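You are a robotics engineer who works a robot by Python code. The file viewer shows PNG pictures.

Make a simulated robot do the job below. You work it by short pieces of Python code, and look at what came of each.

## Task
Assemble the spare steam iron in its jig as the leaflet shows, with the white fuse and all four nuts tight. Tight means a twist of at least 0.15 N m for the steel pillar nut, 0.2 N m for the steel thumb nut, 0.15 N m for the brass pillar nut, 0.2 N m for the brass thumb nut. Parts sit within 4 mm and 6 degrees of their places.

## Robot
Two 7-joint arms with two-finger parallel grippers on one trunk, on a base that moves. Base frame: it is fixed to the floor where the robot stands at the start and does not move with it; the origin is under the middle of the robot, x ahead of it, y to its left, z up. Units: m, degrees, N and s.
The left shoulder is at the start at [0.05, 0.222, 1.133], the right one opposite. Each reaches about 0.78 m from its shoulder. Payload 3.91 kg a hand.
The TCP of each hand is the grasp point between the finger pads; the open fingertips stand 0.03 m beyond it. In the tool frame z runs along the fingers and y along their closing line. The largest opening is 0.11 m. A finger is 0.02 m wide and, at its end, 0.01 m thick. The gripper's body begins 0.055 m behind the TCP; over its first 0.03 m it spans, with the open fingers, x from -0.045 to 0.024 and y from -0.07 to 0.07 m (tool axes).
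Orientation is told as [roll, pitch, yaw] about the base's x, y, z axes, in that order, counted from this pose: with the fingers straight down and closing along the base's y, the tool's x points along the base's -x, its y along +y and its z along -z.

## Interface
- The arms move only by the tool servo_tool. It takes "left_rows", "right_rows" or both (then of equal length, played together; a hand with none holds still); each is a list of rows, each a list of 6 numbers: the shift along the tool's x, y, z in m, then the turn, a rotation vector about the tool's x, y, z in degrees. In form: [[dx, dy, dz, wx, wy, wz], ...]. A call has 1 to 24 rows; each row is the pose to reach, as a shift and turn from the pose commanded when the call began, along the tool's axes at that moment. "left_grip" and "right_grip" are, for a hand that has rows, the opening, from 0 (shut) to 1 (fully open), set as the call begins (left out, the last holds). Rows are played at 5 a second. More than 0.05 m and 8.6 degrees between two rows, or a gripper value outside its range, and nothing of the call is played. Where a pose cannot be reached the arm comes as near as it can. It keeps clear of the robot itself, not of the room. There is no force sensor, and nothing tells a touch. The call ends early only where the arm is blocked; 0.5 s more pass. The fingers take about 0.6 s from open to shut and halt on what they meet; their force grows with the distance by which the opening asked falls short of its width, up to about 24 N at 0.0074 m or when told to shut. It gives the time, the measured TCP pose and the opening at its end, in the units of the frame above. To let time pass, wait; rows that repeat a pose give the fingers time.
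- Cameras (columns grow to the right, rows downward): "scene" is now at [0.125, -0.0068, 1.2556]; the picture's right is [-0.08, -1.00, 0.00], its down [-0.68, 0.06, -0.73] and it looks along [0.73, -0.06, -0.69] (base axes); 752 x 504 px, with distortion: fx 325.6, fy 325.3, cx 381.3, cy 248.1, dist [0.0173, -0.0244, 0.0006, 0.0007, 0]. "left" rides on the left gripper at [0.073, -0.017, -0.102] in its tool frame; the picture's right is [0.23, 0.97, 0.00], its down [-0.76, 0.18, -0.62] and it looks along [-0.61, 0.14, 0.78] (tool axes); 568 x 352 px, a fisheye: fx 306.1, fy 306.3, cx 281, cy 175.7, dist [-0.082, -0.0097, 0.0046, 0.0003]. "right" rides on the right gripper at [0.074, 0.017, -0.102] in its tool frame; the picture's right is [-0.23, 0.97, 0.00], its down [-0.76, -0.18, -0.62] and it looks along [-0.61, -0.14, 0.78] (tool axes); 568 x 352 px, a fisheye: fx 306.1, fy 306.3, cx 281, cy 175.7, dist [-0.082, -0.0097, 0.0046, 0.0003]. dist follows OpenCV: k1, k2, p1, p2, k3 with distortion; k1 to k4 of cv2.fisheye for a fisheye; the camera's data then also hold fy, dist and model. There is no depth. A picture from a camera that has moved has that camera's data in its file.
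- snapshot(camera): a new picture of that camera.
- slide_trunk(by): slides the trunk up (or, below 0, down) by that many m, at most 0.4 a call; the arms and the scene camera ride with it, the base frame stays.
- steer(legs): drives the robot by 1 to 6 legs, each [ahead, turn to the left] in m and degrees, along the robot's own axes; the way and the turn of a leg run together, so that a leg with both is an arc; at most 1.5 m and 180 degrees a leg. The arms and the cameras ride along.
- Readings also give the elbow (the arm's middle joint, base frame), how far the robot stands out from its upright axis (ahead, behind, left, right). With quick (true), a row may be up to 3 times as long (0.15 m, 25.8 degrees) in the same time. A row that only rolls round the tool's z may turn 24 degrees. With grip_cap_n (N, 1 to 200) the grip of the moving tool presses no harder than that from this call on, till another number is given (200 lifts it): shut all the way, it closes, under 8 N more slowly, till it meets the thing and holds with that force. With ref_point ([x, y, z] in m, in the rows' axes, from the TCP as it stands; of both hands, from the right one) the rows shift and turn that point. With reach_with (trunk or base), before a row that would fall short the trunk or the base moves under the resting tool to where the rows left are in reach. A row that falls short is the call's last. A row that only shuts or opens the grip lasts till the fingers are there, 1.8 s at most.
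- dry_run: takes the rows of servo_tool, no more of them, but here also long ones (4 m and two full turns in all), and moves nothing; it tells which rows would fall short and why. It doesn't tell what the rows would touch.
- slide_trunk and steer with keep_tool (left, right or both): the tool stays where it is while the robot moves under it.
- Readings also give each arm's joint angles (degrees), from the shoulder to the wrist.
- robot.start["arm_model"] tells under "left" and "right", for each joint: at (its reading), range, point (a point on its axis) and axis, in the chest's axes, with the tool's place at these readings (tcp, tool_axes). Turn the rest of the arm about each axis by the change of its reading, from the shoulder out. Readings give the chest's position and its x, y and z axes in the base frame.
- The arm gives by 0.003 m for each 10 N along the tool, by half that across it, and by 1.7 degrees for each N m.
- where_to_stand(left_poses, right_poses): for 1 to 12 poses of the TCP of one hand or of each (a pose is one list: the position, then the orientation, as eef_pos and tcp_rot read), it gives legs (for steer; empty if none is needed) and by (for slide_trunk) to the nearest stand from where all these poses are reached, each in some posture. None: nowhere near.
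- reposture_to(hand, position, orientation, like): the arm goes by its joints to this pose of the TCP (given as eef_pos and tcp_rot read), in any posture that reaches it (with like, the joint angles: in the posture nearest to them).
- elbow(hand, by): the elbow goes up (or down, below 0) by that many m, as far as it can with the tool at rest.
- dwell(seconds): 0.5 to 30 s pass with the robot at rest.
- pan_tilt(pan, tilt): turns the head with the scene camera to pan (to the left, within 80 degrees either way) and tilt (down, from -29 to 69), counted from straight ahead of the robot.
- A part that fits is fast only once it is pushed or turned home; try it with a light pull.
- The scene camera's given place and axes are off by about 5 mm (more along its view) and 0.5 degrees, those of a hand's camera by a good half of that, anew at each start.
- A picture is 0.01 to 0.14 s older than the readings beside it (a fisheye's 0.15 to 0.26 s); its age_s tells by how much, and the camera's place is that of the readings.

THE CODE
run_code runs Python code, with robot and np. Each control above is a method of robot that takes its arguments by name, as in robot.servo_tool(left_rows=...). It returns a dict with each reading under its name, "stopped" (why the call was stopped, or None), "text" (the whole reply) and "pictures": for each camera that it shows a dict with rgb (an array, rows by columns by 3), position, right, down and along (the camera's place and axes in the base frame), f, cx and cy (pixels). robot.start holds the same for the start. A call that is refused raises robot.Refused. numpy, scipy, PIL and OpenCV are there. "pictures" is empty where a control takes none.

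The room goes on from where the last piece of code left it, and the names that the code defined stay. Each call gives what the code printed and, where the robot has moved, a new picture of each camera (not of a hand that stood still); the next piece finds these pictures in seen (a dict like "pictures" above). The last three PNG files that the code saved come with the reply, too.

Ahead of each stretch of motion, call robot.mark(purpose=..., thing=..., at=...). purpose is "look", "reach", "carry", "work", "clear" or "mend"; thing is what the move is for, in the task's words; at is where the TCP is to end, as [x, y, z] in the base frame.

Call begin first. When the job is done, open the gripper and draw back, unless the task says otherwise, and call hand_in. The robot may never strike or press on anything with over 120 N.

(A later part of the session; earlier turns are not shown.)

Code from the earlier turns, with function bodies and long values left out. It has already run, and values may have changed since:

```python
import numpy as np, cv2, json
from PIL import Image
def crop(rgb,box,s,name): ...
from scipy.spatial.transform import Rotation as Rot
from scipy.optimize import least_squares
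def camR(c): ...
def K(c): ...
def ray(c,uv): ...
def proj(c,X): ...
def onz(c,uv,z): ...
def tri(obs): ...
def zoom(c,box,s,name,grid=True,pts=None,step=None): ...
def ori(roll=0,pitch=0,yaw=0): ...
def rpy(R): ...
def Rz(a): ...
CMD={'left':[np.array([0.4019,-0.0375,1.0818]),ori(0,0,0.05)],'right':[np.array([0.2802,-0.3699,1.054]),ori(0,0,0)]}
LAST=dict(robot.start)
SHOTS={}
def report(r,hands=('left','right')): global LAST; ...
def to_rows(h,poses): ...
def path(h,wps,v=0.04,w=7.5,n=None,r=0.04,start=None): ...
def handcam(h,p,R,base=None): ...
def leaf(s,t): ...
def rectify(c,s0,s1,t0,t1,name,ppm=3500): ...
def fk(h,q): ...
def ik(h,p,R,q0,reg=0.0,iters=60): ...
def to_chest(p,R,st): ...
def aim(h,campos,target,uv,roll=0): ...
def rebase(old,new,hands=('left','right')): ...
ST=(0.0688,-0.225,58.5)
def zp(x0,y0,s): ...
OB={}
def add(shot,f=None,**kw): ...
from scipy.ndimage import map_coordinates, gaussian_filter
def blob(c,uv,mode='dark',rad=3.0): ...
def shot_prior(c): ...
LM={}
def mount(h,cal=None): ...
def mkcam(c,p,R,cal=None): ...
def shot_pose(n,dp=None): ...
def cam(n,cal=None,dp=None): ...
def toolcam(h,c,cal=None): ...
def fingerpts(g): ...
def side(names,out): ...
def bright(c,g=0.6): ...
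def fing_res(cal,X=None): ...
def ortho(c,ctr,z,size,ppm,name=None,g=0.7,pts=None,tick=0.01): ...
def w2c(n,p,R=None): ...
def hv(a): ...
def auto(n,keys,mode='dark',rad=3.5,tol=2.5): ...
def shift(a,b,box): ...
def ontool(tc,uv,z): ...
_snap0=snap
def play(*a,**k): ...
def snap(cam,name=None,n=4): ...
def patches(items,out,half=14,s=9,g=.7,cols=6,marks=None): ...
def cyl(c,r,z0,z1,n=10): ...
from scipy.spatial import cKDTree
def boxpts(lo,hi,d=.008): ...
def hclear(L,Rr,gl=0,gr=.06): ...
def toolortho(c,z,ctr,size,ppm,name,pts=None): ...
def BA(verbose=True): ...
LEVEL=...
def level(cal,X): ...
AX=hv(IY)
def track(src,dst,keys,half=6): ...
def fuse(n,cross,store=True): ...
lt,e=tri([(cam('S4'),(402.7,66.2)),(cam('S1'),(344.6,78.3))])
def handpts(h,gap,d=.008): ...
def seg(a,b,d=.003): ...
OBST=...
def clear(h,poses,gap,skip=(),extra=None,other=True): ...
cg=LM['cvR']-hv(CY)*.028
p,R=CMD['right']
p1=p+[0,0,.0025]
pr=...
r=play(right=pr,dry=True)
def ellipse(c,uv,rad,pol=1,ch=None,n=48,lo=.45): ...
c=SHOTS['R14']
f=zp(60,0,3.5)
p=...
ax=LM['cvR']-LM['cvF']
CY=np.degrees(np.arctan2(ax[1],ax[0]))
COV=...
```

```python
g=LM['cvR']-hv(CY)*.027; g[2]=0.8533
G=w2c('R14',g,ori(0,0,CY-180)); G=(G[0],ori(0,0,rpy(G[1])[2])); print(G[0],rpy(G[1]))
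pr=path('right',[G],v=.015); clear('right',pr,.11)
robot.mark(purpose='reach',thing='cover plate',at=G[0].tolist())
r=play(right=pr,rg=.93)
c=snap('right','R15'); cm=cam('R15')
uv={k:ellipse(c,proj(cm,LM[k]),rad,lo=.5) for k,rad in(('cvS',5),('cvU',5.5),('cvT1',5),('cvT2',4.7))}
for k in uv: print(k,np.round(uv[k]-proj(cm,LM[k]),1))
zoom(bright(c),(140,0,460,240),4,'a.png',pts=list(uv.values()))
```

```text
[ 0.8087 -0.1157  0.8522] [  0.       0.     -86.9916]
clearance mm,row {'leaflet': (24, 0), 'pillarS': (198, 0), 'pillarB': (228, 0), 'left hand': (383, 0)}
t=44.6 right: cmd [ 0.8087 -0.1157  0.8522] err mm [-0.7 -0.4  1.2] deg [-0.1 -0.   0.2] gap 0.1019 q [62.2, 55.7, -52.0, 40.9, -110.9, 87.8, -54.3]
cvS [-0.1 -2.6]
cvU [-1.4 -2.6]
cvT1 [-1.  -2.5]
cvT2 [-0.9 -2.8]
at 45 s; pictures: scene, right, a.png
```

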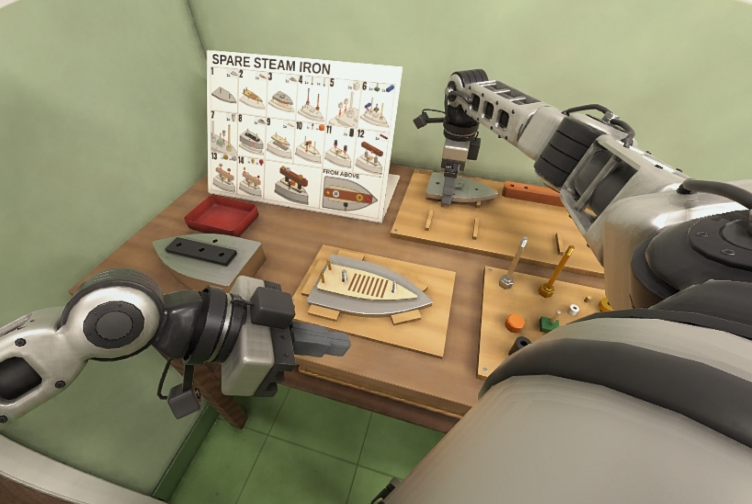

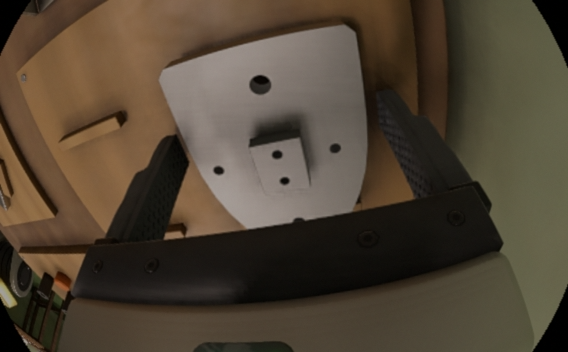

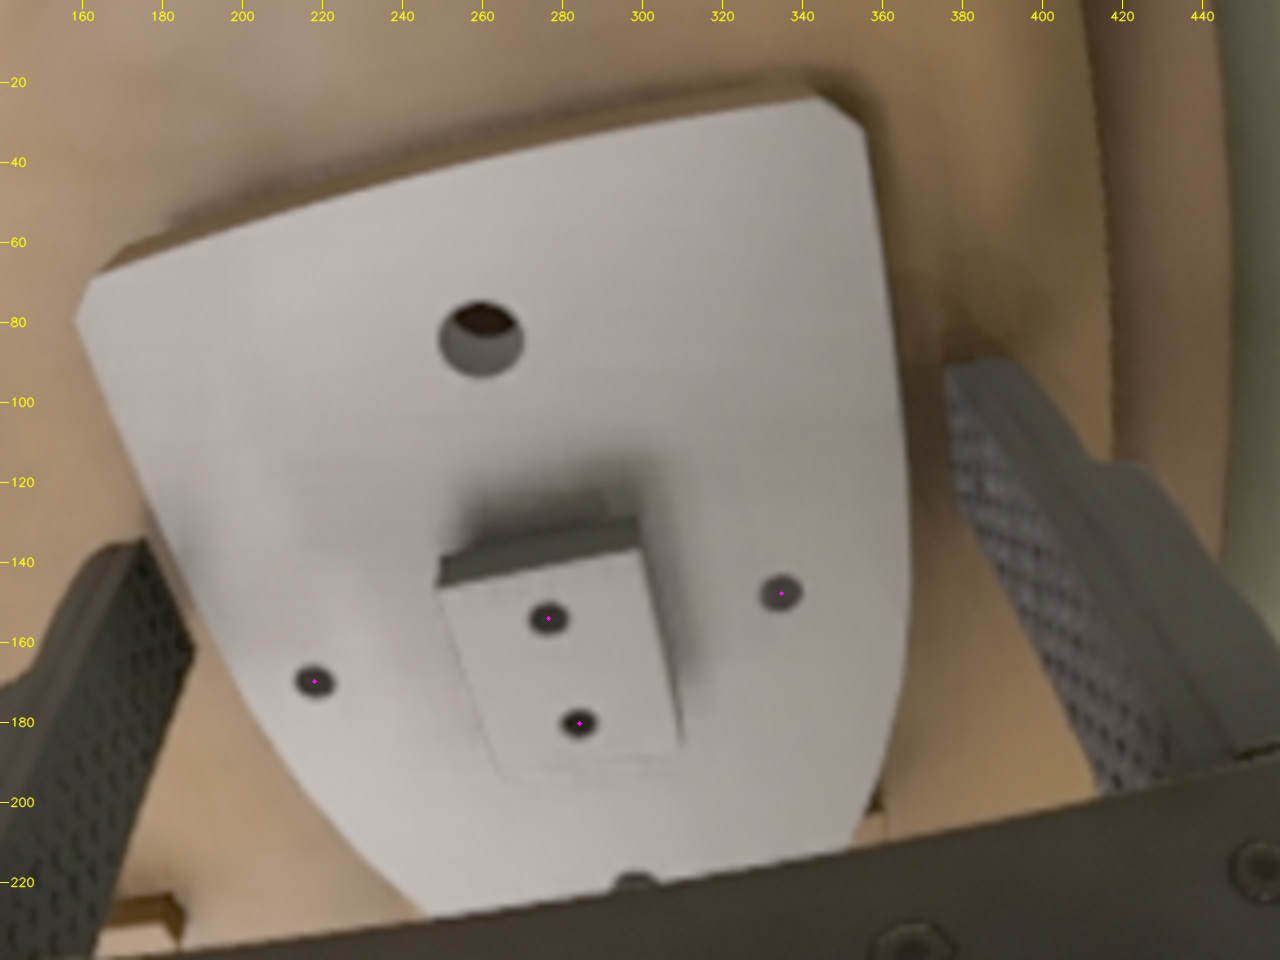

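```python
for k in uv: OB[('R15',k)]=uv[k]
OB[('R15','cvR')]=ellipse(c,zp(140,0,4)(482,339),10,lo=.8); auto('R15',['fsNL'],rad=5,tol=6)
sd=BA(['R14','R15'])
r=play(right=[tuple(CMD['right'])],rg=0)
c=snap('right','R16'); tc=toolcam('right',c)
def pnp(cm,model,uv,p0,R0,tilt=0.5):
    ks=list(uv);M=np.array([model[k] for k in ks]);U=np.array([uv[k] for k in ks])
    def pose(x): return p0+x[:3]*1e-3,Rot.from_rotvec(np.radians(x[3:])).as_matrix()@R0
    def f(x):
        p,R=pose(x); return np.r_[(proj(cm,M@R.T+p)-U).ravel()/.2,x[3:5]/tilt]
    s=least_squares(f,np.zeros(6)); print('pnp',np.round(pose(s.x)[0]*1e3,2),np.round(s.x[3:],2),'res',np.round(s.fun[:-2]*.2,2)); return pose(s.x)
ax=LM['cvR']-LM['cvF'];CY=np.degrees(np.arctan2(ax[1],ax[0]))
COV={k:np.array([(LM[k]-LM['cvR'])@hv(CY),(LM[k]-LM['cvR'])@hv(CY-90),LM[k][2]-LM['cvR'][2]]) for k in COV}
RADS=dict(cvR=10,cvS=5,cvU=5.3,cvT1=4.8,cvT2=4.5)
def cover_in_hand(c):
    tc=toolcam('right',c)
    uv={k:ellipse(c,OB[('R15',k)],rad,lo=.8 if k=='cvR' else .5) for k,rad in RADS.items()}
    M={k:v*[1,1,-1] for k,v in COV.items()}
    return pnp(tc,M,uv,np.array([.027,0,.021]),np.eye(3))
HC=cover_in_hand(c)
print('hole bottom rim depth',[(z,ontool(tc,zp(140,0,4)(483,337),HC[0][2]+z)*1e3) for z in(.012,.014)],ontool(tc,zp(140,0,4)(483,377),HC[0][2])*1e3)
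```

```text
fsNL [21.9 78.6] [ 1.1 -0.6]
left [ 2.44 -2.38 -5.59 -0.17 -0.08 -0.21] +- [0.48 0.51 0.49 0.15 0.16 0.13]
right [-2.55  1.93  1.82 -0.08 -0.08 -0.09] +- [0.42 0.43 0.39 0.13 0.16 0.11]
scene [-1.6   1.19 -3.71 -0.1   0.39 -0.26] +- [1.03 0.98 0.97 0.11 0.11 0.1 ]
R14 [-0.58 -1.04  0.85 -0.04  0.09 -0.09] rms 0.06 []
R15 [ 0.34 -0.13  1.54 -0.08  0.03 -0.09] rms 0.06 []
t=45.6 right: cmd [ 0.8087 -0.1157  0.8522] err mm [-0.8 -0.5  1.3] deg [0.  0.  0.2] gap 0.0874 q [62.2, 55.8, -51.9, 41.0, -110.9, 87.9, -54.2]
pnp [26.35 -0.14 20.02] [0.07 0.   0.36] res [-0.    0.02 -0.03  0.05  0.05  0.08 -0.04 -0.03  0.02 -0.12]
hole bottom rim depth [(0.012, array([23.2772, -1.9595, 32.0167])), (0.014, array([22.5484, -2.2755, 34.0167]))] [23.1137 -1.2593 20.0167]
at 46 s; pictures: scene, right
```

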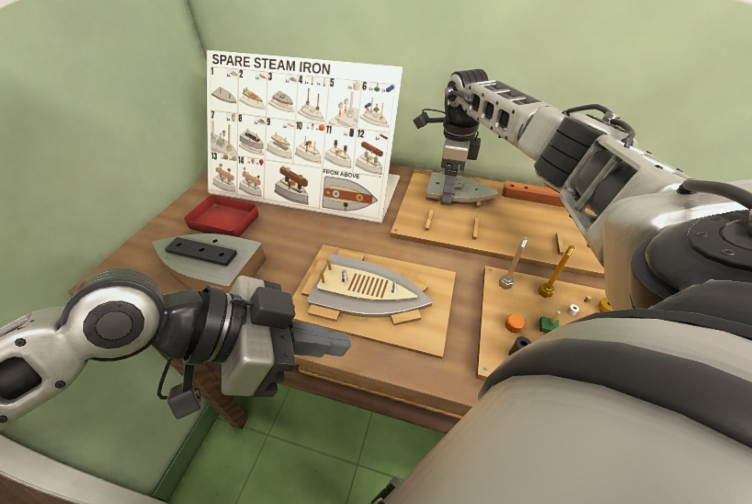

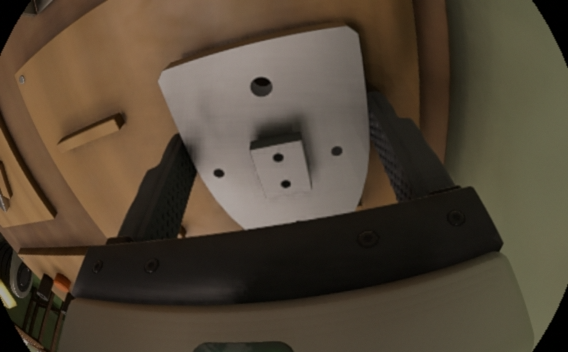

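```python
TIGHT=[.4]*3+[.1]*3
for n in['L0','R0','R3','L10','L11','L14','R16','L4']: SHOTS[n]['sig']=TIGHT
auto('R16',['fsNL'],rad=5,tol=6)
track('L10','L14',['bA','bB','bC','bD','jNR','jNL','jFL','lfC','fbNL','fsNL'])
sd=BA()
for k in ['sRt','sFt','fsNL','cvR']: print(k,LM[k],np.round(sd[k],1))
print(SHOTS['R15']['age_s'],SHOTS['R16']['age_s'],SHOTS['S14']['age_s'])
HC=cover_in_hand(SHOTS['R16'])
def settle(seq,k=2): return list(seq)+[seq[-1]]*k
def hand_for(part_p,part_R,H):
    R=part_R@H[1].T; return np.array(part_p)-R@H[0],R
SR=LM['sRt']*[1,1,0];SF=LM['sFt']*[1,1,0]; IY=92.95; AX=hv(IY); LAT=hv(IY-90); print(np.degrees(np.arctan2(*(SR-SF)[1::-1])))
Hy=(HC[0],Rz(np.degrees(np.arctan2(HC[1][1,0],HC[1][0,0]))))
T_=hand_for(SR+[0,0,.8465+.012+.004],ori(0,0,IY-180),Hy); print(T_[0],rpy(T_[1]))
p,R=CMD['right']
pr=settle(path('right',[(p+[0,-.002,.05],R),([0.70,-0.12,0.925],R),(T_[0]+[0,0,.025],T_[1]),T_],v=.04,r=.03))
clear('right',pr,.088); r=play(right=pr,dry=True)
```

```text
fsNL [22.1 78.5] [-0.6  1.1]
lost bC 0.89
left [ 2.58 -2.92 -5.55 -0.23 -0.11 -0.42] +- [0.33 0.31 0.37 0.07 0.08 0.07]
right [-1.98  1.31  1.17 -0.32 -0.15 -0.18] +- [0.3  0.28 0.3  0.08 0.09 0.07]
scene [-1.07  0.93 -3.62 -0.09  0.37 -0.33] +- [0.82 0.83 0.78 0.1  0.1  0.09]
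L0 [ 0.29 -0.24  0.13  0.01 -0.04 -0.1 ] rms 0.30 []
L10 [ 0.12  0.28 -0.31 -0.03  0.07  0.03] rms 0.28 []
L11 [-0.07  0.25 -0.67 -0.03  0.06  0.08] rms 0.20 []
L14 [-0.1   0.17 -0.33 -0.02  0.05  0.03] rms 0.17 []
L4 [-0.23 -0.38  0.17 -0.   -0.01 -0.03] rms 0.50 [('bD', [0.1, -1.2]), ('lfC', [-1.0, -0.3])]
R0 [ 0.33  0.4   0.13  0.13 -0.09  0.04] rms 0.22 []
R10 [ 1.38 -1.45  1.62 -0.07 -0.33 -0.52] rms 0.29 []
R11 [-0.03 -2.07  0.32  0.22 -0.38 -0.02] rms 0.33 []
R14 [-1.05 -1.1   0.96  0.01  0.2  -0.04] rms 0.07 []
R15 [-0.04 -0.19  1.66 -0.02  0.16 -0.03] rms 0.06 []
R16 [-0.    0.13  0.01  0.01  0.   -0.02] rms 0.07 []
R3 [-0.33 -0.43  0.52 -0.03  0.05 -0.04] rms 0.27 []
R4 [-0.35  0.67 -0.48  0.66  0.42  0.79] rms 0.19 []
R5 [ 0.38  1.58 -0.16 -0.13  0.08 -0.2 ] rms 0.58 [('bl1', [-1.1, 0.4])]
S1 [-0.17 -0.22 -0.4  -0.01  0.03  0.02] rms 0.32 []
S4 [-0.02  0.19  0.08 -0.03  0.05 -0.03] rms 0.34 [('fbNL', [-0.2, -1.0])]
Sdown [ 0.22  0.05  0.26 -0.   -0.09  0.01] rms 0.42 [('jNR', [0.8, -0.1]), ('nsNL', [0.3, 0.8])]
leaf1 [-0.5   0.97 -0.66  0.11  0.22 -0.02] rms 0.14 []
sRt [0.4811 0.0034 0.847 ] [0.4 0.3 0.3]
sFt [ 0.4855 -0.083   0.8471] [0.4 0.3 0.4]
fsNL [ 0.6425 -0.0387  0.8129] [0.4 0.3 0.4]
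cvR [ 0.8062 -0.0891  0.8329] [0.5 0.4 0.6]
0.243 0.242 0.033
pnp [26.74 -0.18 19.35] [-0.12 -0.04  0.29] res [ 0.01  0.03 -0.05  0.06  0.04  0.06 -0.03 -0.02  0.03 -0.13]
92.9270420583865
[ 0.4828 -0.0233  0.8819] [  0.       0.     -86.7627]
clearance mm,row {'leaflet': (21, 3), 'pillarS': (114, 5), 'pillarB': (170, 5), 'left hand': (45, 12)}
15 rows; every row is in reach
at 46 s; pictures: scene
```

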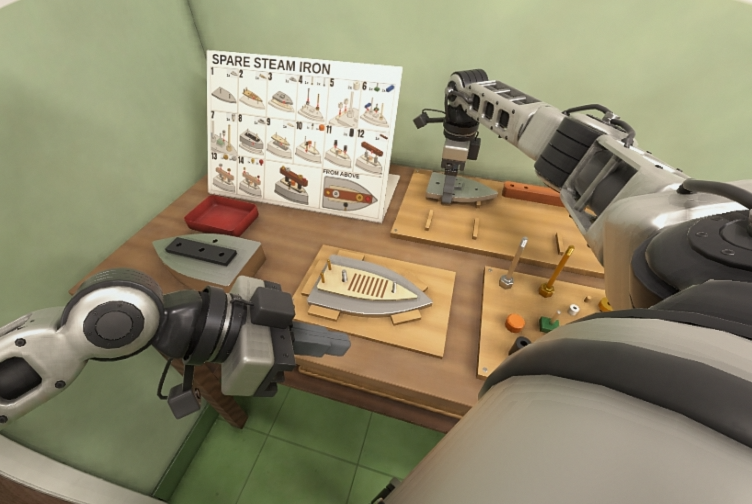

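```python
def snap(cam,name=None,n=4):
    c=_snap0(cam,name,n); c['sig']=TIGHT if cam!='scene' else [.7]*3+[.12]*3; return c
robot.mark(purpose='carry',thing='cover plate',at=(T_[0]-[0,0,.026]).tolist())
r=play(right=pr)
c=snap('right','R17'); l=snap('left','L17'); H2=cover_in_hand(c)
zoom(bright(c),(0,0,568,260),2.8,'a.png',pts=proj(cam('R17'),[LM[k] for k in['bA','bB','bC','bD','jNL','jFL','jNR','jFR','fsNL','fbNL','nsFL','nsNL','sRt']]))
pe,Re=shot_pose('R17')
zoom(l,(350,70,530,190),8,'b.png',pts=proj(cam('L17'),[pe+Re@(H2[0]+H2[1]@(v*[1,1,-1])) for v in COV.values()]+[LM['sRt'],LM['sFt']]))
```

```text
t=48.7 right: cmd [ 0.4828 -0.0233  0.8819] err mm [-0.6  0.6  1.1] deg [-0.   0.1 -0. ] gap 0.0874 q [52.1, 56.4, -56.4, 115.8, -107.7, 99.1, 17.3]
pnp [26.79 -0.14 19.44] [-0.07 -0.14  0.29] res [ 0.01 -0.   -0.03  0.04  0.03  0.04 -0.03  0.07  0.02 -0.15]
at 49 s; pictures: scene, right, a.png, b.png
```

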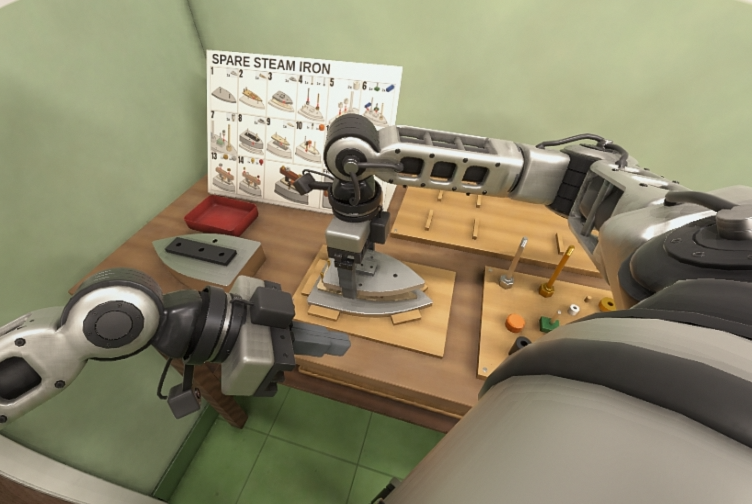

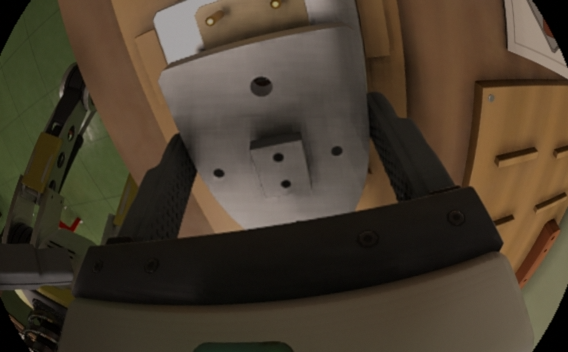

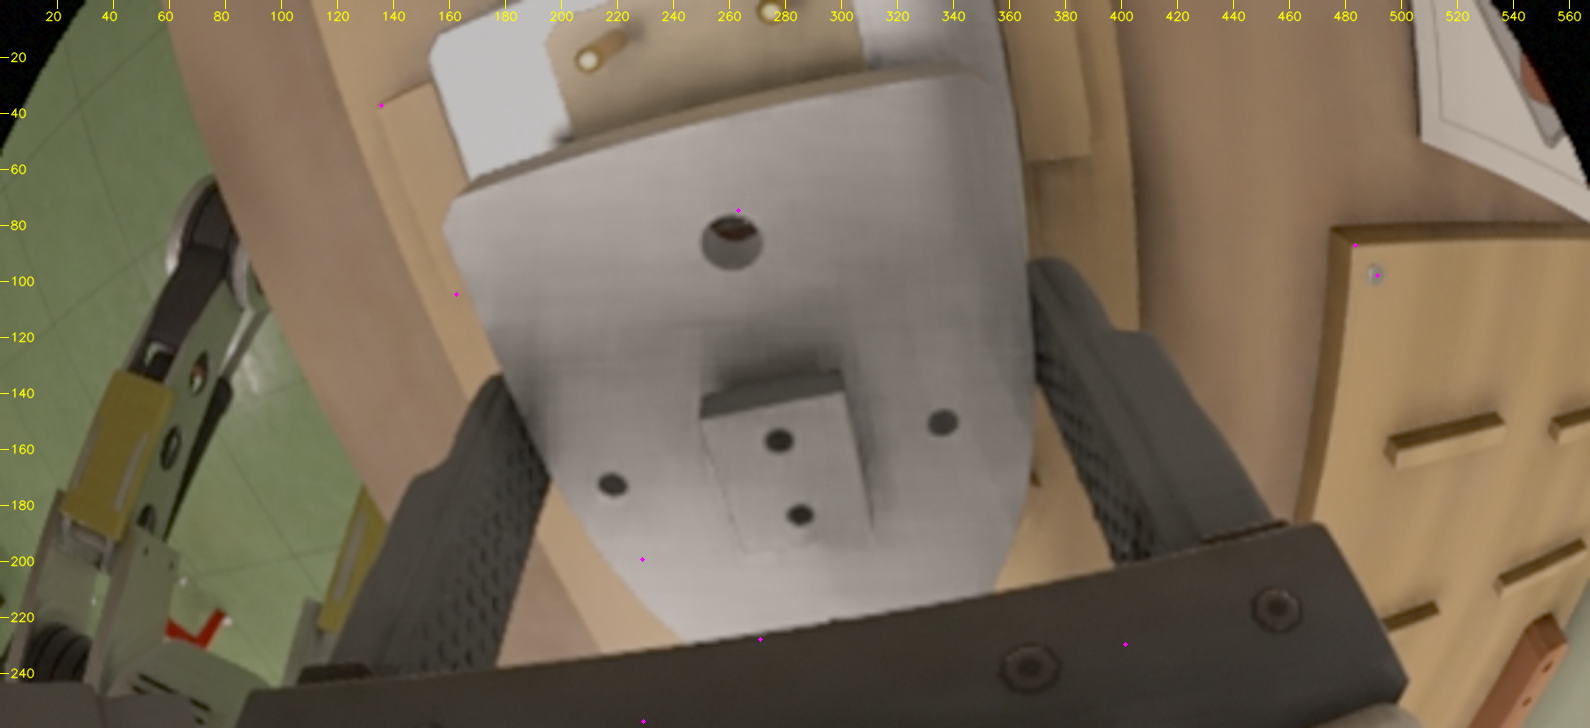

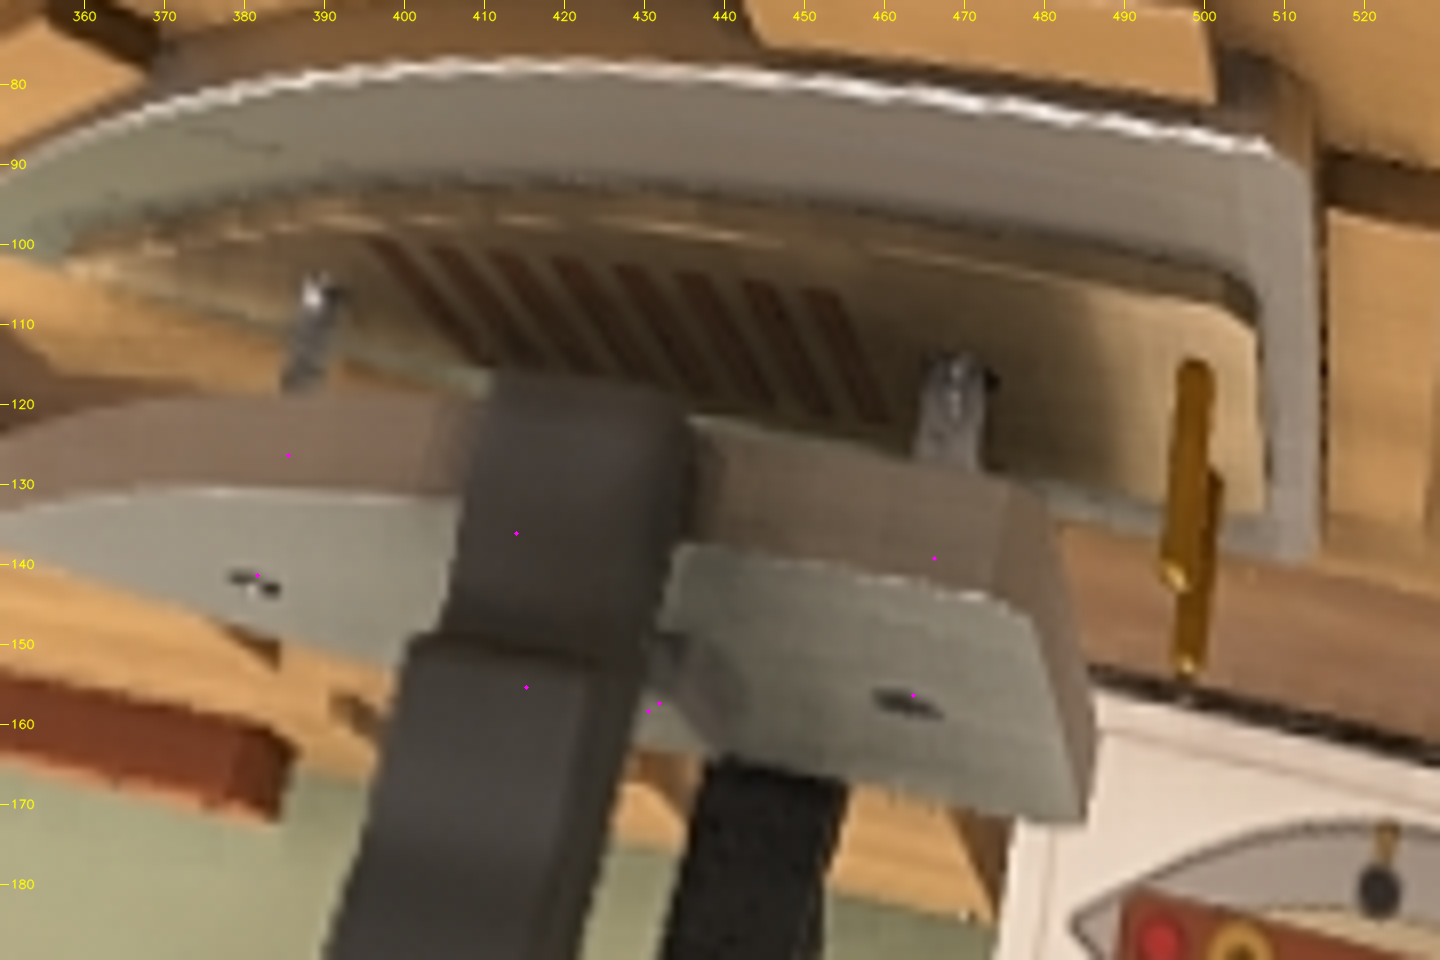

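```python
f=zp(0,0,2.8); fL=zp(350,70,8)
add('R17',f,bB=(381,104),fbNL=(1352,243),lfC=(1420,141)); auto('R17',['fsNL'],rad=6,tol=4)
OB[('R17','pN')]=ellipse(c,f(588,61),3.2,pol=-1,ch=(0,0,1));OB[('R17','pF')]=np.array(f(770,11));print(OB[('R17','pN')],f(588,61))
add('L14',zp(330,60,7),pN=(1173,575),pF=(1180,655)); add('L17',fL,pN=(1178,578),pF=(1188,667))
track('L14','L17',['bA','bB','bC','bD','jNR','jNL','jFL','lfC'])
LEVEL.append(['pN','pF']);EXK=[k for g in LEVEL for k in g]
sd=BA(['R17','L17'])
for k in['pN','pF','sRt','sFt']: print(k,LM[k],np.round(sd[k],1),(LM[k]-LM['sRt'])@np.array([AX,LAT]).T*1e3)
hp=lambda k:H2[0]+H2[1]@(COV[k]*[1,1,-1])
pe,Re=fuse('R17',[('L17',hp('cvR'),fL(907,704)),('L17',hp('cvF'),fL(254,583))])
print('rear',(pe+Re@hp('cvR')-LM['sRt'])*1e3,'front',(pe+Re@hp('cvF')-LM['sFt'])*1e3)
```

```text
fsNL [491.5  97.9] [-0.9 -0. ]
[209.6749  21.1227] (209.5, 21.28571428571429)
lost jFL 0.93
lost lfC 0.43
left [ 2.6  -2.93 -5.66 -0.22 -0.08 -0.45] +- [0.32 0.3  0.35 0.07 0.07 0.07]
right [-2.04  1.13  0.97 -0.37 -0.11 -0.22] +- [0.29 0.27 0.29 0.08 0.09 0.06]
scene [-1.14  0.83 -3.69 -0.12  0.37 -0.33] +- [0.81 0.82 0.77 0.1  0.09 0.09]
L17 [-0.04  0.16 -0.34 -0.01  0.03  0.05] rms 0.10 []
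R17 [ 0.16 -0.14  0.4   0.   -0.06  0.06] rms 0.25 []
pN [0.4629 0.0353 0.8486] [0.3 0.3 0.3] [ 32.7993 -16.3574]
pF [0.4926 0.0372 0.8486] [0.4 0.3 0.3] [33.0913 13.3907]
sRt [0.4809 0.0034 0.847 ] [0.4 0.3 0.3] [0. 0.]
sFt [ 0.4853 -0.0829  0.847 ] [0.4 0.3 0.4] [-86.4644  -0.0379]
R17 dp [ 0.16 -0.18  0.42  0.05 -0.08  0.07] res [-0.   0.4  0.2  0.6  0.5 -0.1 -0.5 -0.5 -0.  -0.3 -0.  -0.   0.2 -0.1 -0.2  0.1]
rear [ 0.1306  0.0781 16.343 ] front [ 0.2433 -0.201  16.4885]
at 49 s; pictures: none, as the robot has not moved
```

```python
def zerr(h): return (LAST[h+'_eef_pos'][2]-CMD[h][0][2])*1e3
def down(h,d,v=.008,k=0,dxy=(0,0),**kw):
    p,R=CMD[h]; p=p+[dxy[0],dxy[1],0]
    n=max(2,int(np.ceil(abs(d)/v+1))); t=np.arange(1,n+1)/n; s=t*t*(3-2*t)*.6+(1-(1-t)**2)*.4
    return play(**{h:[(p-[0,0,d*x],R) for x in s]+[(p-[0,0,d],R)]*k},**kw)
down('right',.010,v=.005)
if zerr('right')<3:
    down('right',.019,v=.007,k=2)
c=snap('right','R18'); l=snap('left','L18'); zoom(l,(340,70,530,170),8,'b.png')
```

```text
t=49.8 right: cmd [ 0.4828 -0.0233  0.8719] err mm [-0.6 -0.   0.2] deg [-0.   0.1 -0. ] gap 0.0874 q [51.0, 56.3, -57.1, 115.4, -108.9, 97.8, 17.0]
t=51.1 right: cmd [ 0.4828 -0.0233  0.8529] err mm [-0.1  0.1  1.9] deg [-0.1 -0.  -0. ] gap 0.0874 q [49.3, 55.9, -58.2, 114.1, -111.0, 95.7, 16.3]
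at 51 s; pictures: scene, right, b.png
```

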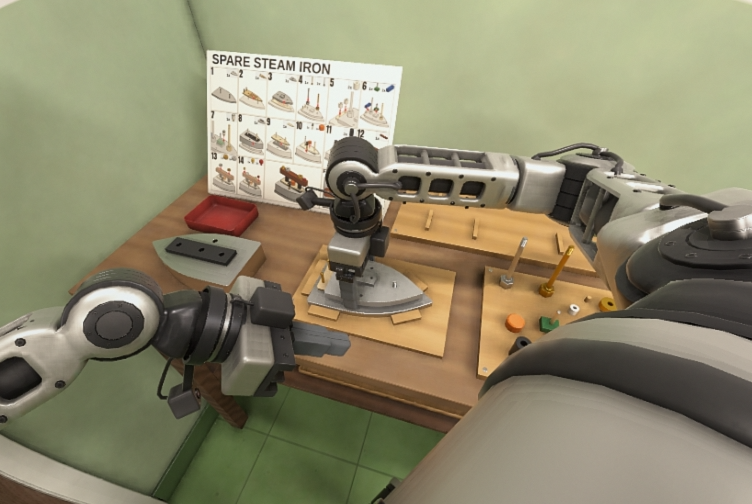

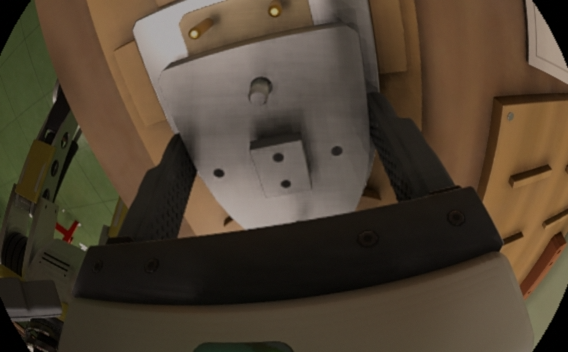

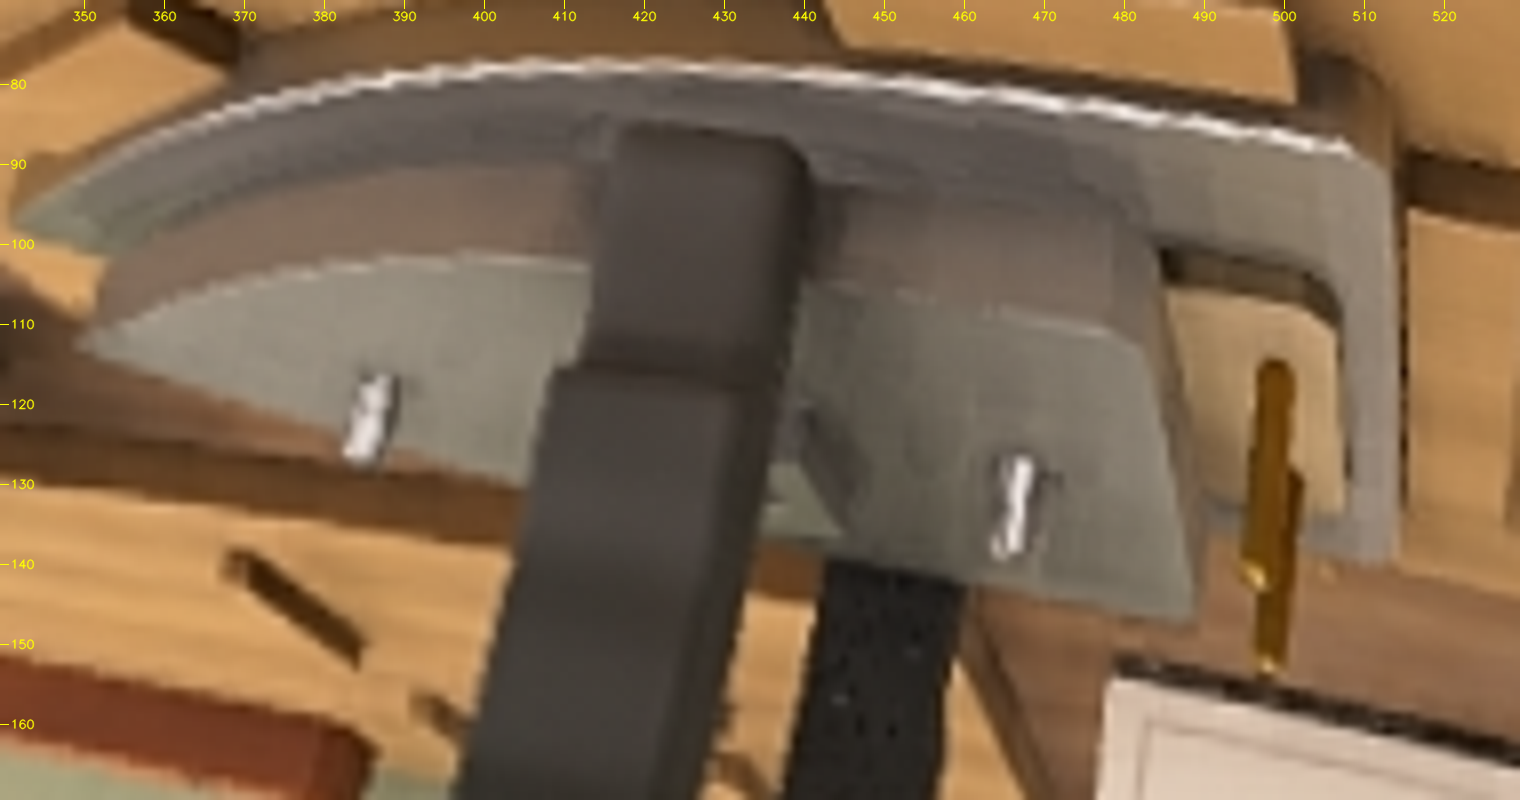

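```python
p,R=CMD['right']; p1=p+[0,0,.0015]
tg=np.array([0.495,-0.04,1.0])
pr=[(p1,R)]+path('right',[(p+[0,0,.05],R),(tg,ori(0,0,-62))],v=.045,start=(p1,R))
clear('right',pr,.11)
robot.mark(purpose='clear',thing='cover plate',at=tg.tolist())
play(right=pr,rg=1)
snap('left','L19');snap('scene','S19')
robot.mark(purpose='reach',thing='steel pillar nut',at=[0.533,-0.2,1.0])
r=robot.steer(legs=[[0,-20.5]],keep_tool='left'); print(r['text'])
```

```text
clearance mm,row {'leaflet': (121, 0), 'pillarS': (187, 0), 'pillarB': (252, 0), 'left hand': (45, 1)}
t=53.1 right: cmd [ 0.495 -0.04   1.   ] err mm [-0.4 -0.9  1.2] deg [0.2 0.1 0. ] gap 0.1097 q [75.7, 62.3, -61.1, 117.4, -88.4, 107.2, -5.9]
time: 56.8
left_eef_pos: [0.3192, -0.0463, 0.922]
left_tcp_rot: [-11.8, -51.1, -41.3]
left_finger_gap: 0.0
left_joint angles: [68.3, 45.0, -87.6, 126.9, 85.6, -38.6, -10.5]
left_elbow: [0.0137, 0.2662, 1.0515]
right_eef_pos: [0.5322, -0.2022, 1.0001]
right_tcp_rot: [-0.1, 0.0, -82.6]
right_finger_gap: 0.1097
right_joint angles: [75.4, 62.1, -60.9, 117.4, -88.5, 107.3, -5.6]
right_elbow: [0.5243, -0.4762, 1.1033]
trunk travel left (down, up): [-0.375, 0.107]
robot x, y, heading: [0.0664, -0.2235, 37.6]
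stands out: [0.458, 0.293, 0.478, 0.547]
chest position: [0.0686, -0.2255, 1.1317]
chest axes: [[0.7895, 0.6137, 0.0001], [-0.6137, 0.7895, -0.0001], [-0.0001, 0.0001, 1.0]]
head pan, tilt: [-40.0, 45.1]
at 57 s; pictures: scene, right
```

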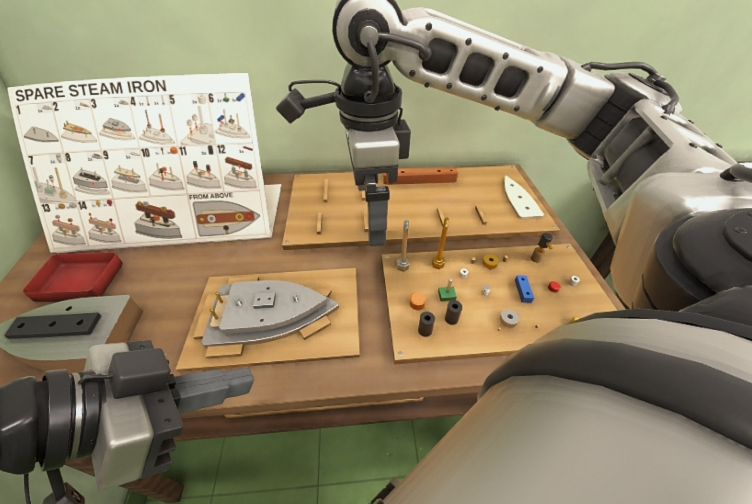

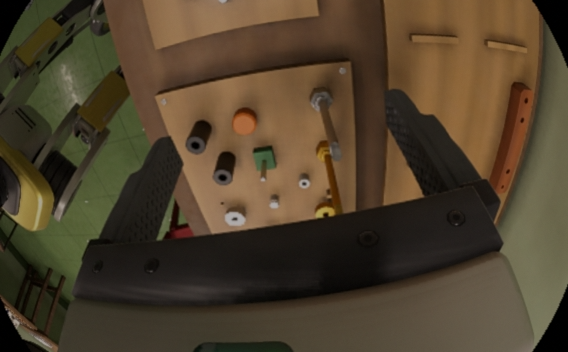

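```python
ST2=(0.0684,-0.225,37.86); rebase(ST,ST2,('right',)); ST=ST2; report(r)
c=snap('right','R20');l=snap('left','L20');s=snap('scene','S20')
zoom(bright(c),(150,50,390,240),6.4,'a.png');zoom(s,(375,205,605,370),6.5,'b.png')
track('L14','L20',['bA','bB','bC','bD','jNR','jNL','jFL','lfC','fbNL','fsNL'])
print([np.round(OB[('L20',k)]-OB[('L14',k)],2) for s_,k in OB if s_=='L20'])
auto('R20',['nsFL','nsNL'],rad=5);auto('R20',['spA','spB','thS','thB'],rad=4.5);auto('R20',['bead1'],rad=3)
auto('S20',['nsFL','nsNL','nsFR','fsNL','fsFL','spA','spB','thS','thB','bl1','bl2','tpF','tpM','tpR'],rad=3)
```

```text
t=56.8 left: cmd [ 0.3198 -0.0462  0.9219] err mm [-0.6 -0.1  0.1] deg [-0.3  0.  -0.1] gap 0.0 q [68.3, 45.0, -87.6, 126.9, 85.6, -38.6, -10.5]
t=56.8 right: cmd [ 0.5325 -0.2021  1.    ] err mm [-0.3 -0.1  0.1] deg [-0.   0.1  0. ] gap 0.1097 q [75.4, 62.1, -60.9, 117.4, -88.5, 107.3, -5.6]
[array([ 0.64, -0.1 ]), array([ 0.96, -0.14]), array([0.54, 0.01]), array([ 0.14, -0.11]), array([ 1.  , -0.32]), array([0.95, 0.5 ]), array([0.89, 0.89]), array([0.73, 0.88]), array([0.62, 0.59])]
nsFL [342.5  71.1] [-0.4 -0.8]
nsNL [163.4 100.5] [-0.   0.8]
spA [194.8 145. ] [0.2 0.1]
spB [221.9 177.2] [0.3 0.1]
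thS [233.9 218.7] [ 0.5 -0.2]
thB [324.7 214.1] [0.6 0.9]
bead1 [303.4 183.4] [0.4 0. ]
nsFL [386.4 257.3] [ 0.1 -0.7]
nsNL [399.8 353.6] [ 0.3 -0.2]
nsFR [568.  246.1] [0.3 0.3]
fsNL [286.4 241.6] [0.4 0.1]
fsFL [297.3 175.6] [-0.2 -6.4]
spA [426.9 317.8] [ 0.2 -0.3]
spB [454.5 305.9] [ 0.2 -0.2]
thS [509.7 316.4] [ 0.1 -0.2]
thB [490.7 259.5] [ 0.1 -0.4]
bl1 [522.2 279.1] [ 0.3 -0.4]
bl2 [527.4 293.3] [ 0.1 -0.4]
tpF [511.8 185. ] [-0.2 -0.4]
tpM [519.7 196.9] [-0.2 -0.4]
tpR [527.2 208. ] [-0.4 -0.5]
at 57 s; pictures: a.png, b.png
```

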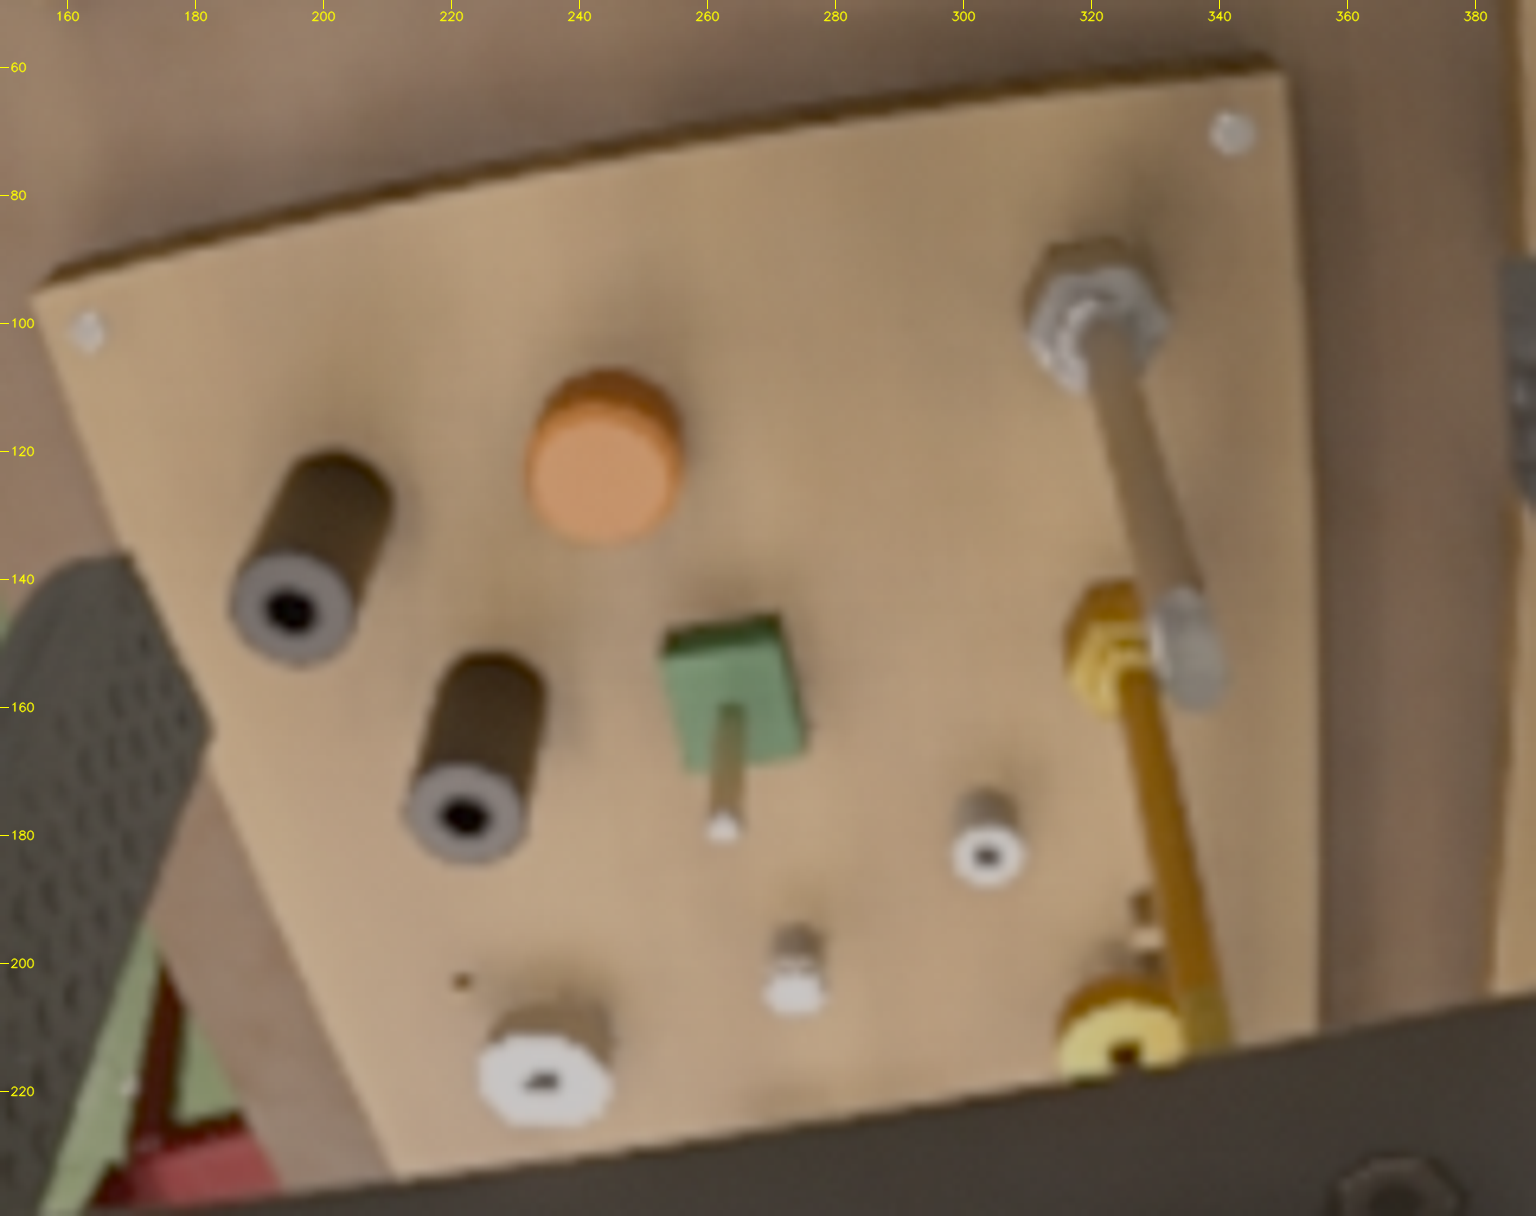

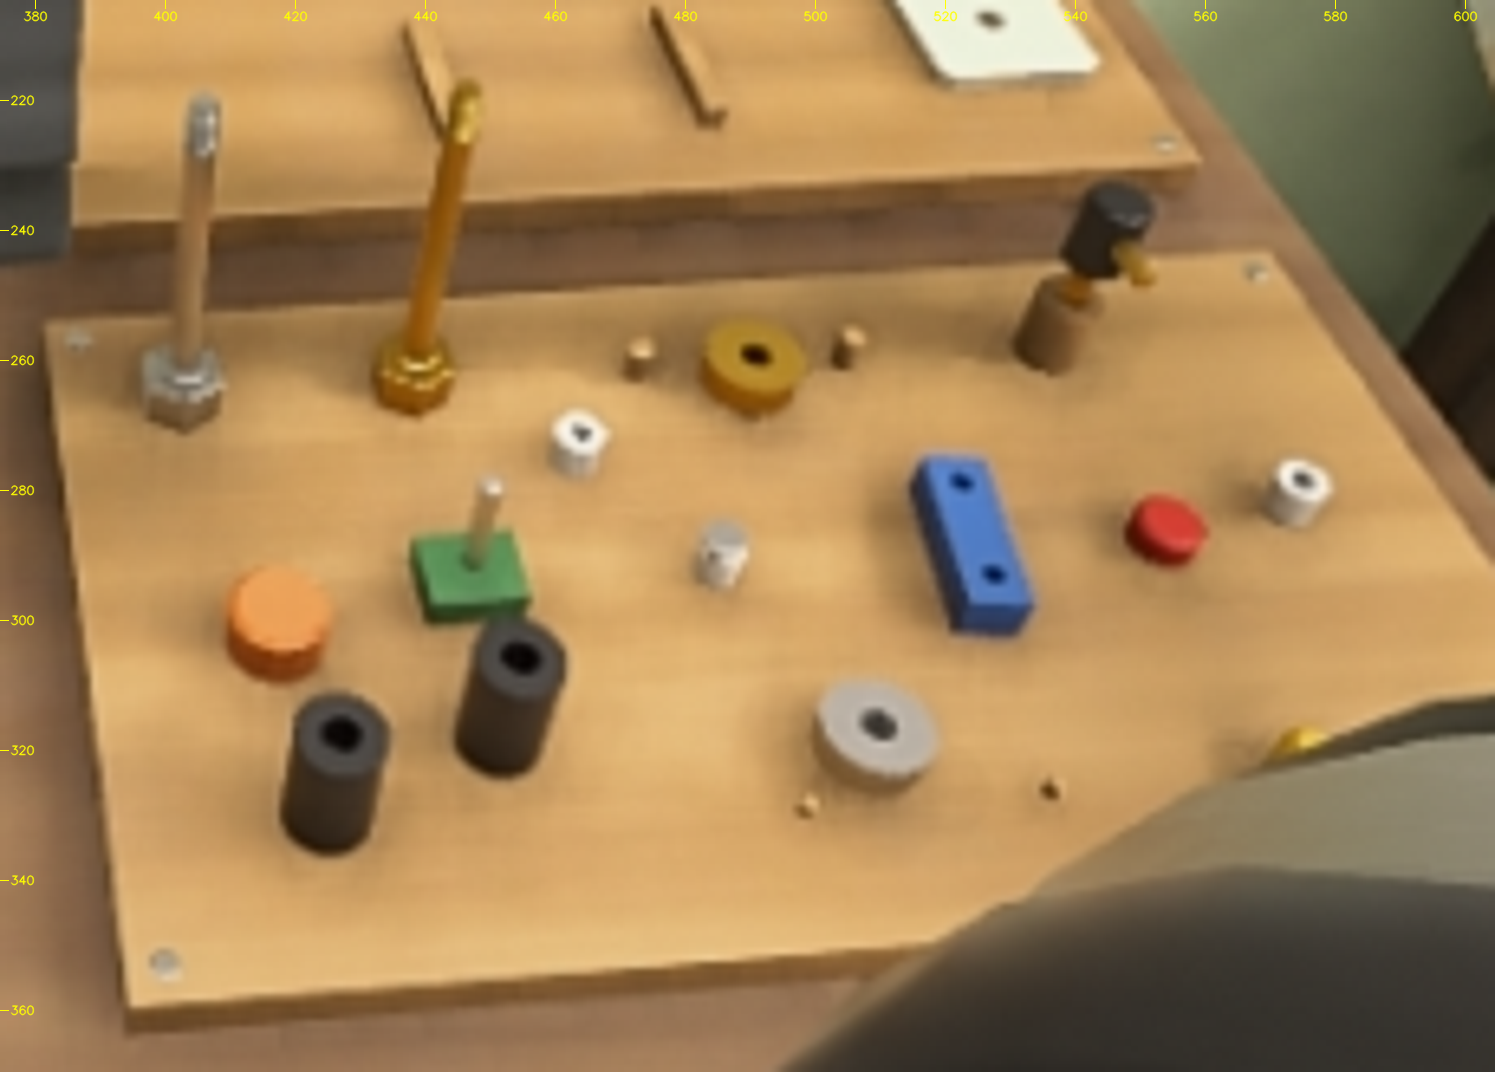

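```python
add('R20',zp(150,50,6.4),plS=(1195,680),dial=(603,484),tsT=(723,830),ts1=(663,655),ts2=(783,640),ts3=(807,752),ts4=(686,772),fuse=(796,995),hxS=(1100,331))
add('S20',zp(375,205,6.5),plS=(204,104),plB=(468,91),dial=(280,605),tsT=(491,486),ts2=(415,538),ts3=(513,533),ts4=(529,594),ts1=(428,600),fuse=(726,534),red=(1168,524),vlT=(1119,201),vlS=(1144,275),bead2=(1303,480),bead1=(581,431),fsNR=(1164,144),hxS=(182,374),hxB=(415,362))
add('S4',zp(380,155,5),plS=(727,420),plB=(961,459),dial=(679,832),tsT=(893,786),hxS=(633,624),hxB=(835,665))
add('R3',zp(0,0,3.3),plS=(577,133),hxS=(665,70))
add('L0',zp(0,0,4),plS=(349,650),plB=(223,631),dial=(424,304),tsT=(283,363),fuse=(214,336),red=(74,337),lamp=(62,205),vlT=(41,521),vlS=(44,472),hxS=(466,494),hxB=(343,483))
add('R0',zp(160,70,4),dial=(864,402),tsT=(741,517),fuse=(557,503),red=(257,553),lamp=(180,426))
add('S1',zp(455,185,5),lamp=(1012,520),vlT=(817,167),vlS=(843,211),red=(874,381))
add('L4',zp(240,0,4.8),plB=(22,783))
SHOTS['L20']['sig']=[.6]*3+[.12]*3
sd=BA(['R20','S20','L20'])
for k in['plS','hxS','plB','hxB','dial','tsT','ts1','ts2','ts3','ts4','fuse','red','lamp','vlT','vlS','bead1','bead2','bl1','bl2','spA','spB','thS','thB','nsFL','tpF','tpR','sRt','sFt']: print(k,LM[k],np.round(sd[k],1))
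```

```text
left [ 2.51 -2.87 -5.66 -0.19 -0.05 -0.48] +- [0.31 0.29 0.34 0.06 0.07 0.06]
right [-2.06  1.15  0.93 -0.38 -0.1  -0.2 ] +- [0.26 0.25 0.28 0.07 0.08 0.06]
scene [-1.31  0.71 -3.88 -0.16  0.38 -0.35] +- [0.71 0.74 0.66 0.09 0.08 0.08]
L20 [ 0.6  -0.01 -0.23  0.02  0.15 -0.16] rms 0.27 []
R20 [ 0.09 -0.09  0.15  0.06 -0.03 -0.12] rms 0.48 [('dial', [-0.1, -1.4]), ('thB', [-0.2, -0.8])]
S20 [-0.28  0.3   0.09  0.01  0.03 -0.01] rms 0.30 [('dial', [0.0, 0.9])]
plS [ 0.5697 -0.2575  0.922 ] [0.3 0.3 0.5]
hxS [ 0.5704 -0.2582  0.8244] [0.4 0.4 0.7]
plB [ 0.5752 -0.3235  0.9212] [0.7 0.5 0.6]
hxB [ 0.5723 -0.3222  0.8252] [1.4 0.8 1.7]
dial [ 0.4894 -0.2756  0.8257] [0.4 0.3 0.6]
tsT [ 0.5035 -0.3267  0.8551] [0.4 0.4 0.5]
ts1 [ 0.4935 -0.3134  0.8229] [0.4 0.5 0.8]
ts2 [ 0.5143 -0.3137  0.8213] [0.4 0.5 0.8]
ts3 [ 0.5157 -0.3392  0.8201] [0.5 0.6 0.9]
ts4 [ 0.4939 -0.3386  0.8236] [0.4 0.6 0.8]
fuse [ 0.5076 -0.3914  0.8278] [0.5 0.5 0.7]
red [ 0.5131 -0.5105  0.8214] [0.9 0.9 1.2]
lamp [ 0.4442 -0.5151  0.823 ] [0.8 0.9 1.1]
vlT [ 0.5855 -0.5088  0.8686] [1.5 1.6 1.6]
vlS [ 0.5641 -0.5091  0.862 ] [1.6 1.6 1.7]
bead1 [ 0.5465 -0.3637  0.824 ] [0.4 0.4 0.5]
bead2 [ 0.5247 -0.5506  0.824 ] [0.7 0.7 0.6]
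bl1 [ 0.5256 -0.459   0.8253] [0.5 0.5 0.6]
bl2 [ 0.4952 -0.4567  0.8259] [0.5 0.5 0.6]
spA [ 0.4397 -0.2817  0.8478] [0.3 0.3 0.4]
spB [ 0.4591 -0.3259  0.8477] [0.4 0.3 0.5]
thS [ 0.4523 -0.4137  0.826 ] [0.4 0.4 0.6]
thB [ 0.5717 -0.4174  0.826 ] [0.4 0.4 0.5]
nsFL [ 0.5943 -0.2309  0.8129] [0.3 0.3 0.4]
tpF [ 0.8151 -0.5367  0.8173] [1.2 1.  1. ]
tpR [ 0.7281 -0.542   0.8174] [1.  1.1 1. ]
sRt [0.4808 0.0035 0.8469] [0.4 0.3 0.3]
sFt [ 0.4852 -0.0829  0.8469] [0.4 0.3 0.3]
at 57 s; pictures: none, as the robot has not moved
```

```python
OBST['pillarS']=seg((.570,-.2578,.812),(.570,-.2578,.922));OBST['pillarB']=seg((.5745,-.323,.812),(.5745,-.323,.922))
PS=np.array([.570,-.2578,0]); Rg=ori(0,0,-5)
pr=settle(path('right',[(PS+[0,0,.962],Rg)],w=8.3),1)
clear('right',pr,.036); r=play(right=pr,dry=True)
robot.mark(purpose='reach',thing='steel pillar nut',at=(PS+[0,0,.895]).tolist())
play(right=pr,rg=.33)
c=snap('right','R21')
zoom(bright(c),(180,20,380,200),6,'a.png',pts=proj(cam('R21'),np.vstack([cyl(PS,.0035,.84,.922,12),cyl(PS,.0105,.812,.824,12)])))
```

```text
clearance mm,row {'leaflet': (244, 10), 'pillarS': (19, 9), 'pillarB': (37, 10), 'left hand': (211, 2)}
12 rows; every row is in reach
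t=59.5 right: cmd [ 0.57   -0.2578  0.962 ] err mm [-0.9  0.8 -0.1] deg [-0.1  0.3 -0.1] gap 0.036 q [67.5, 73.6, -60.5, 115.7, -91.9, 99.9, -96.7]
at 60 s; pictures: scene, right, a.png
```

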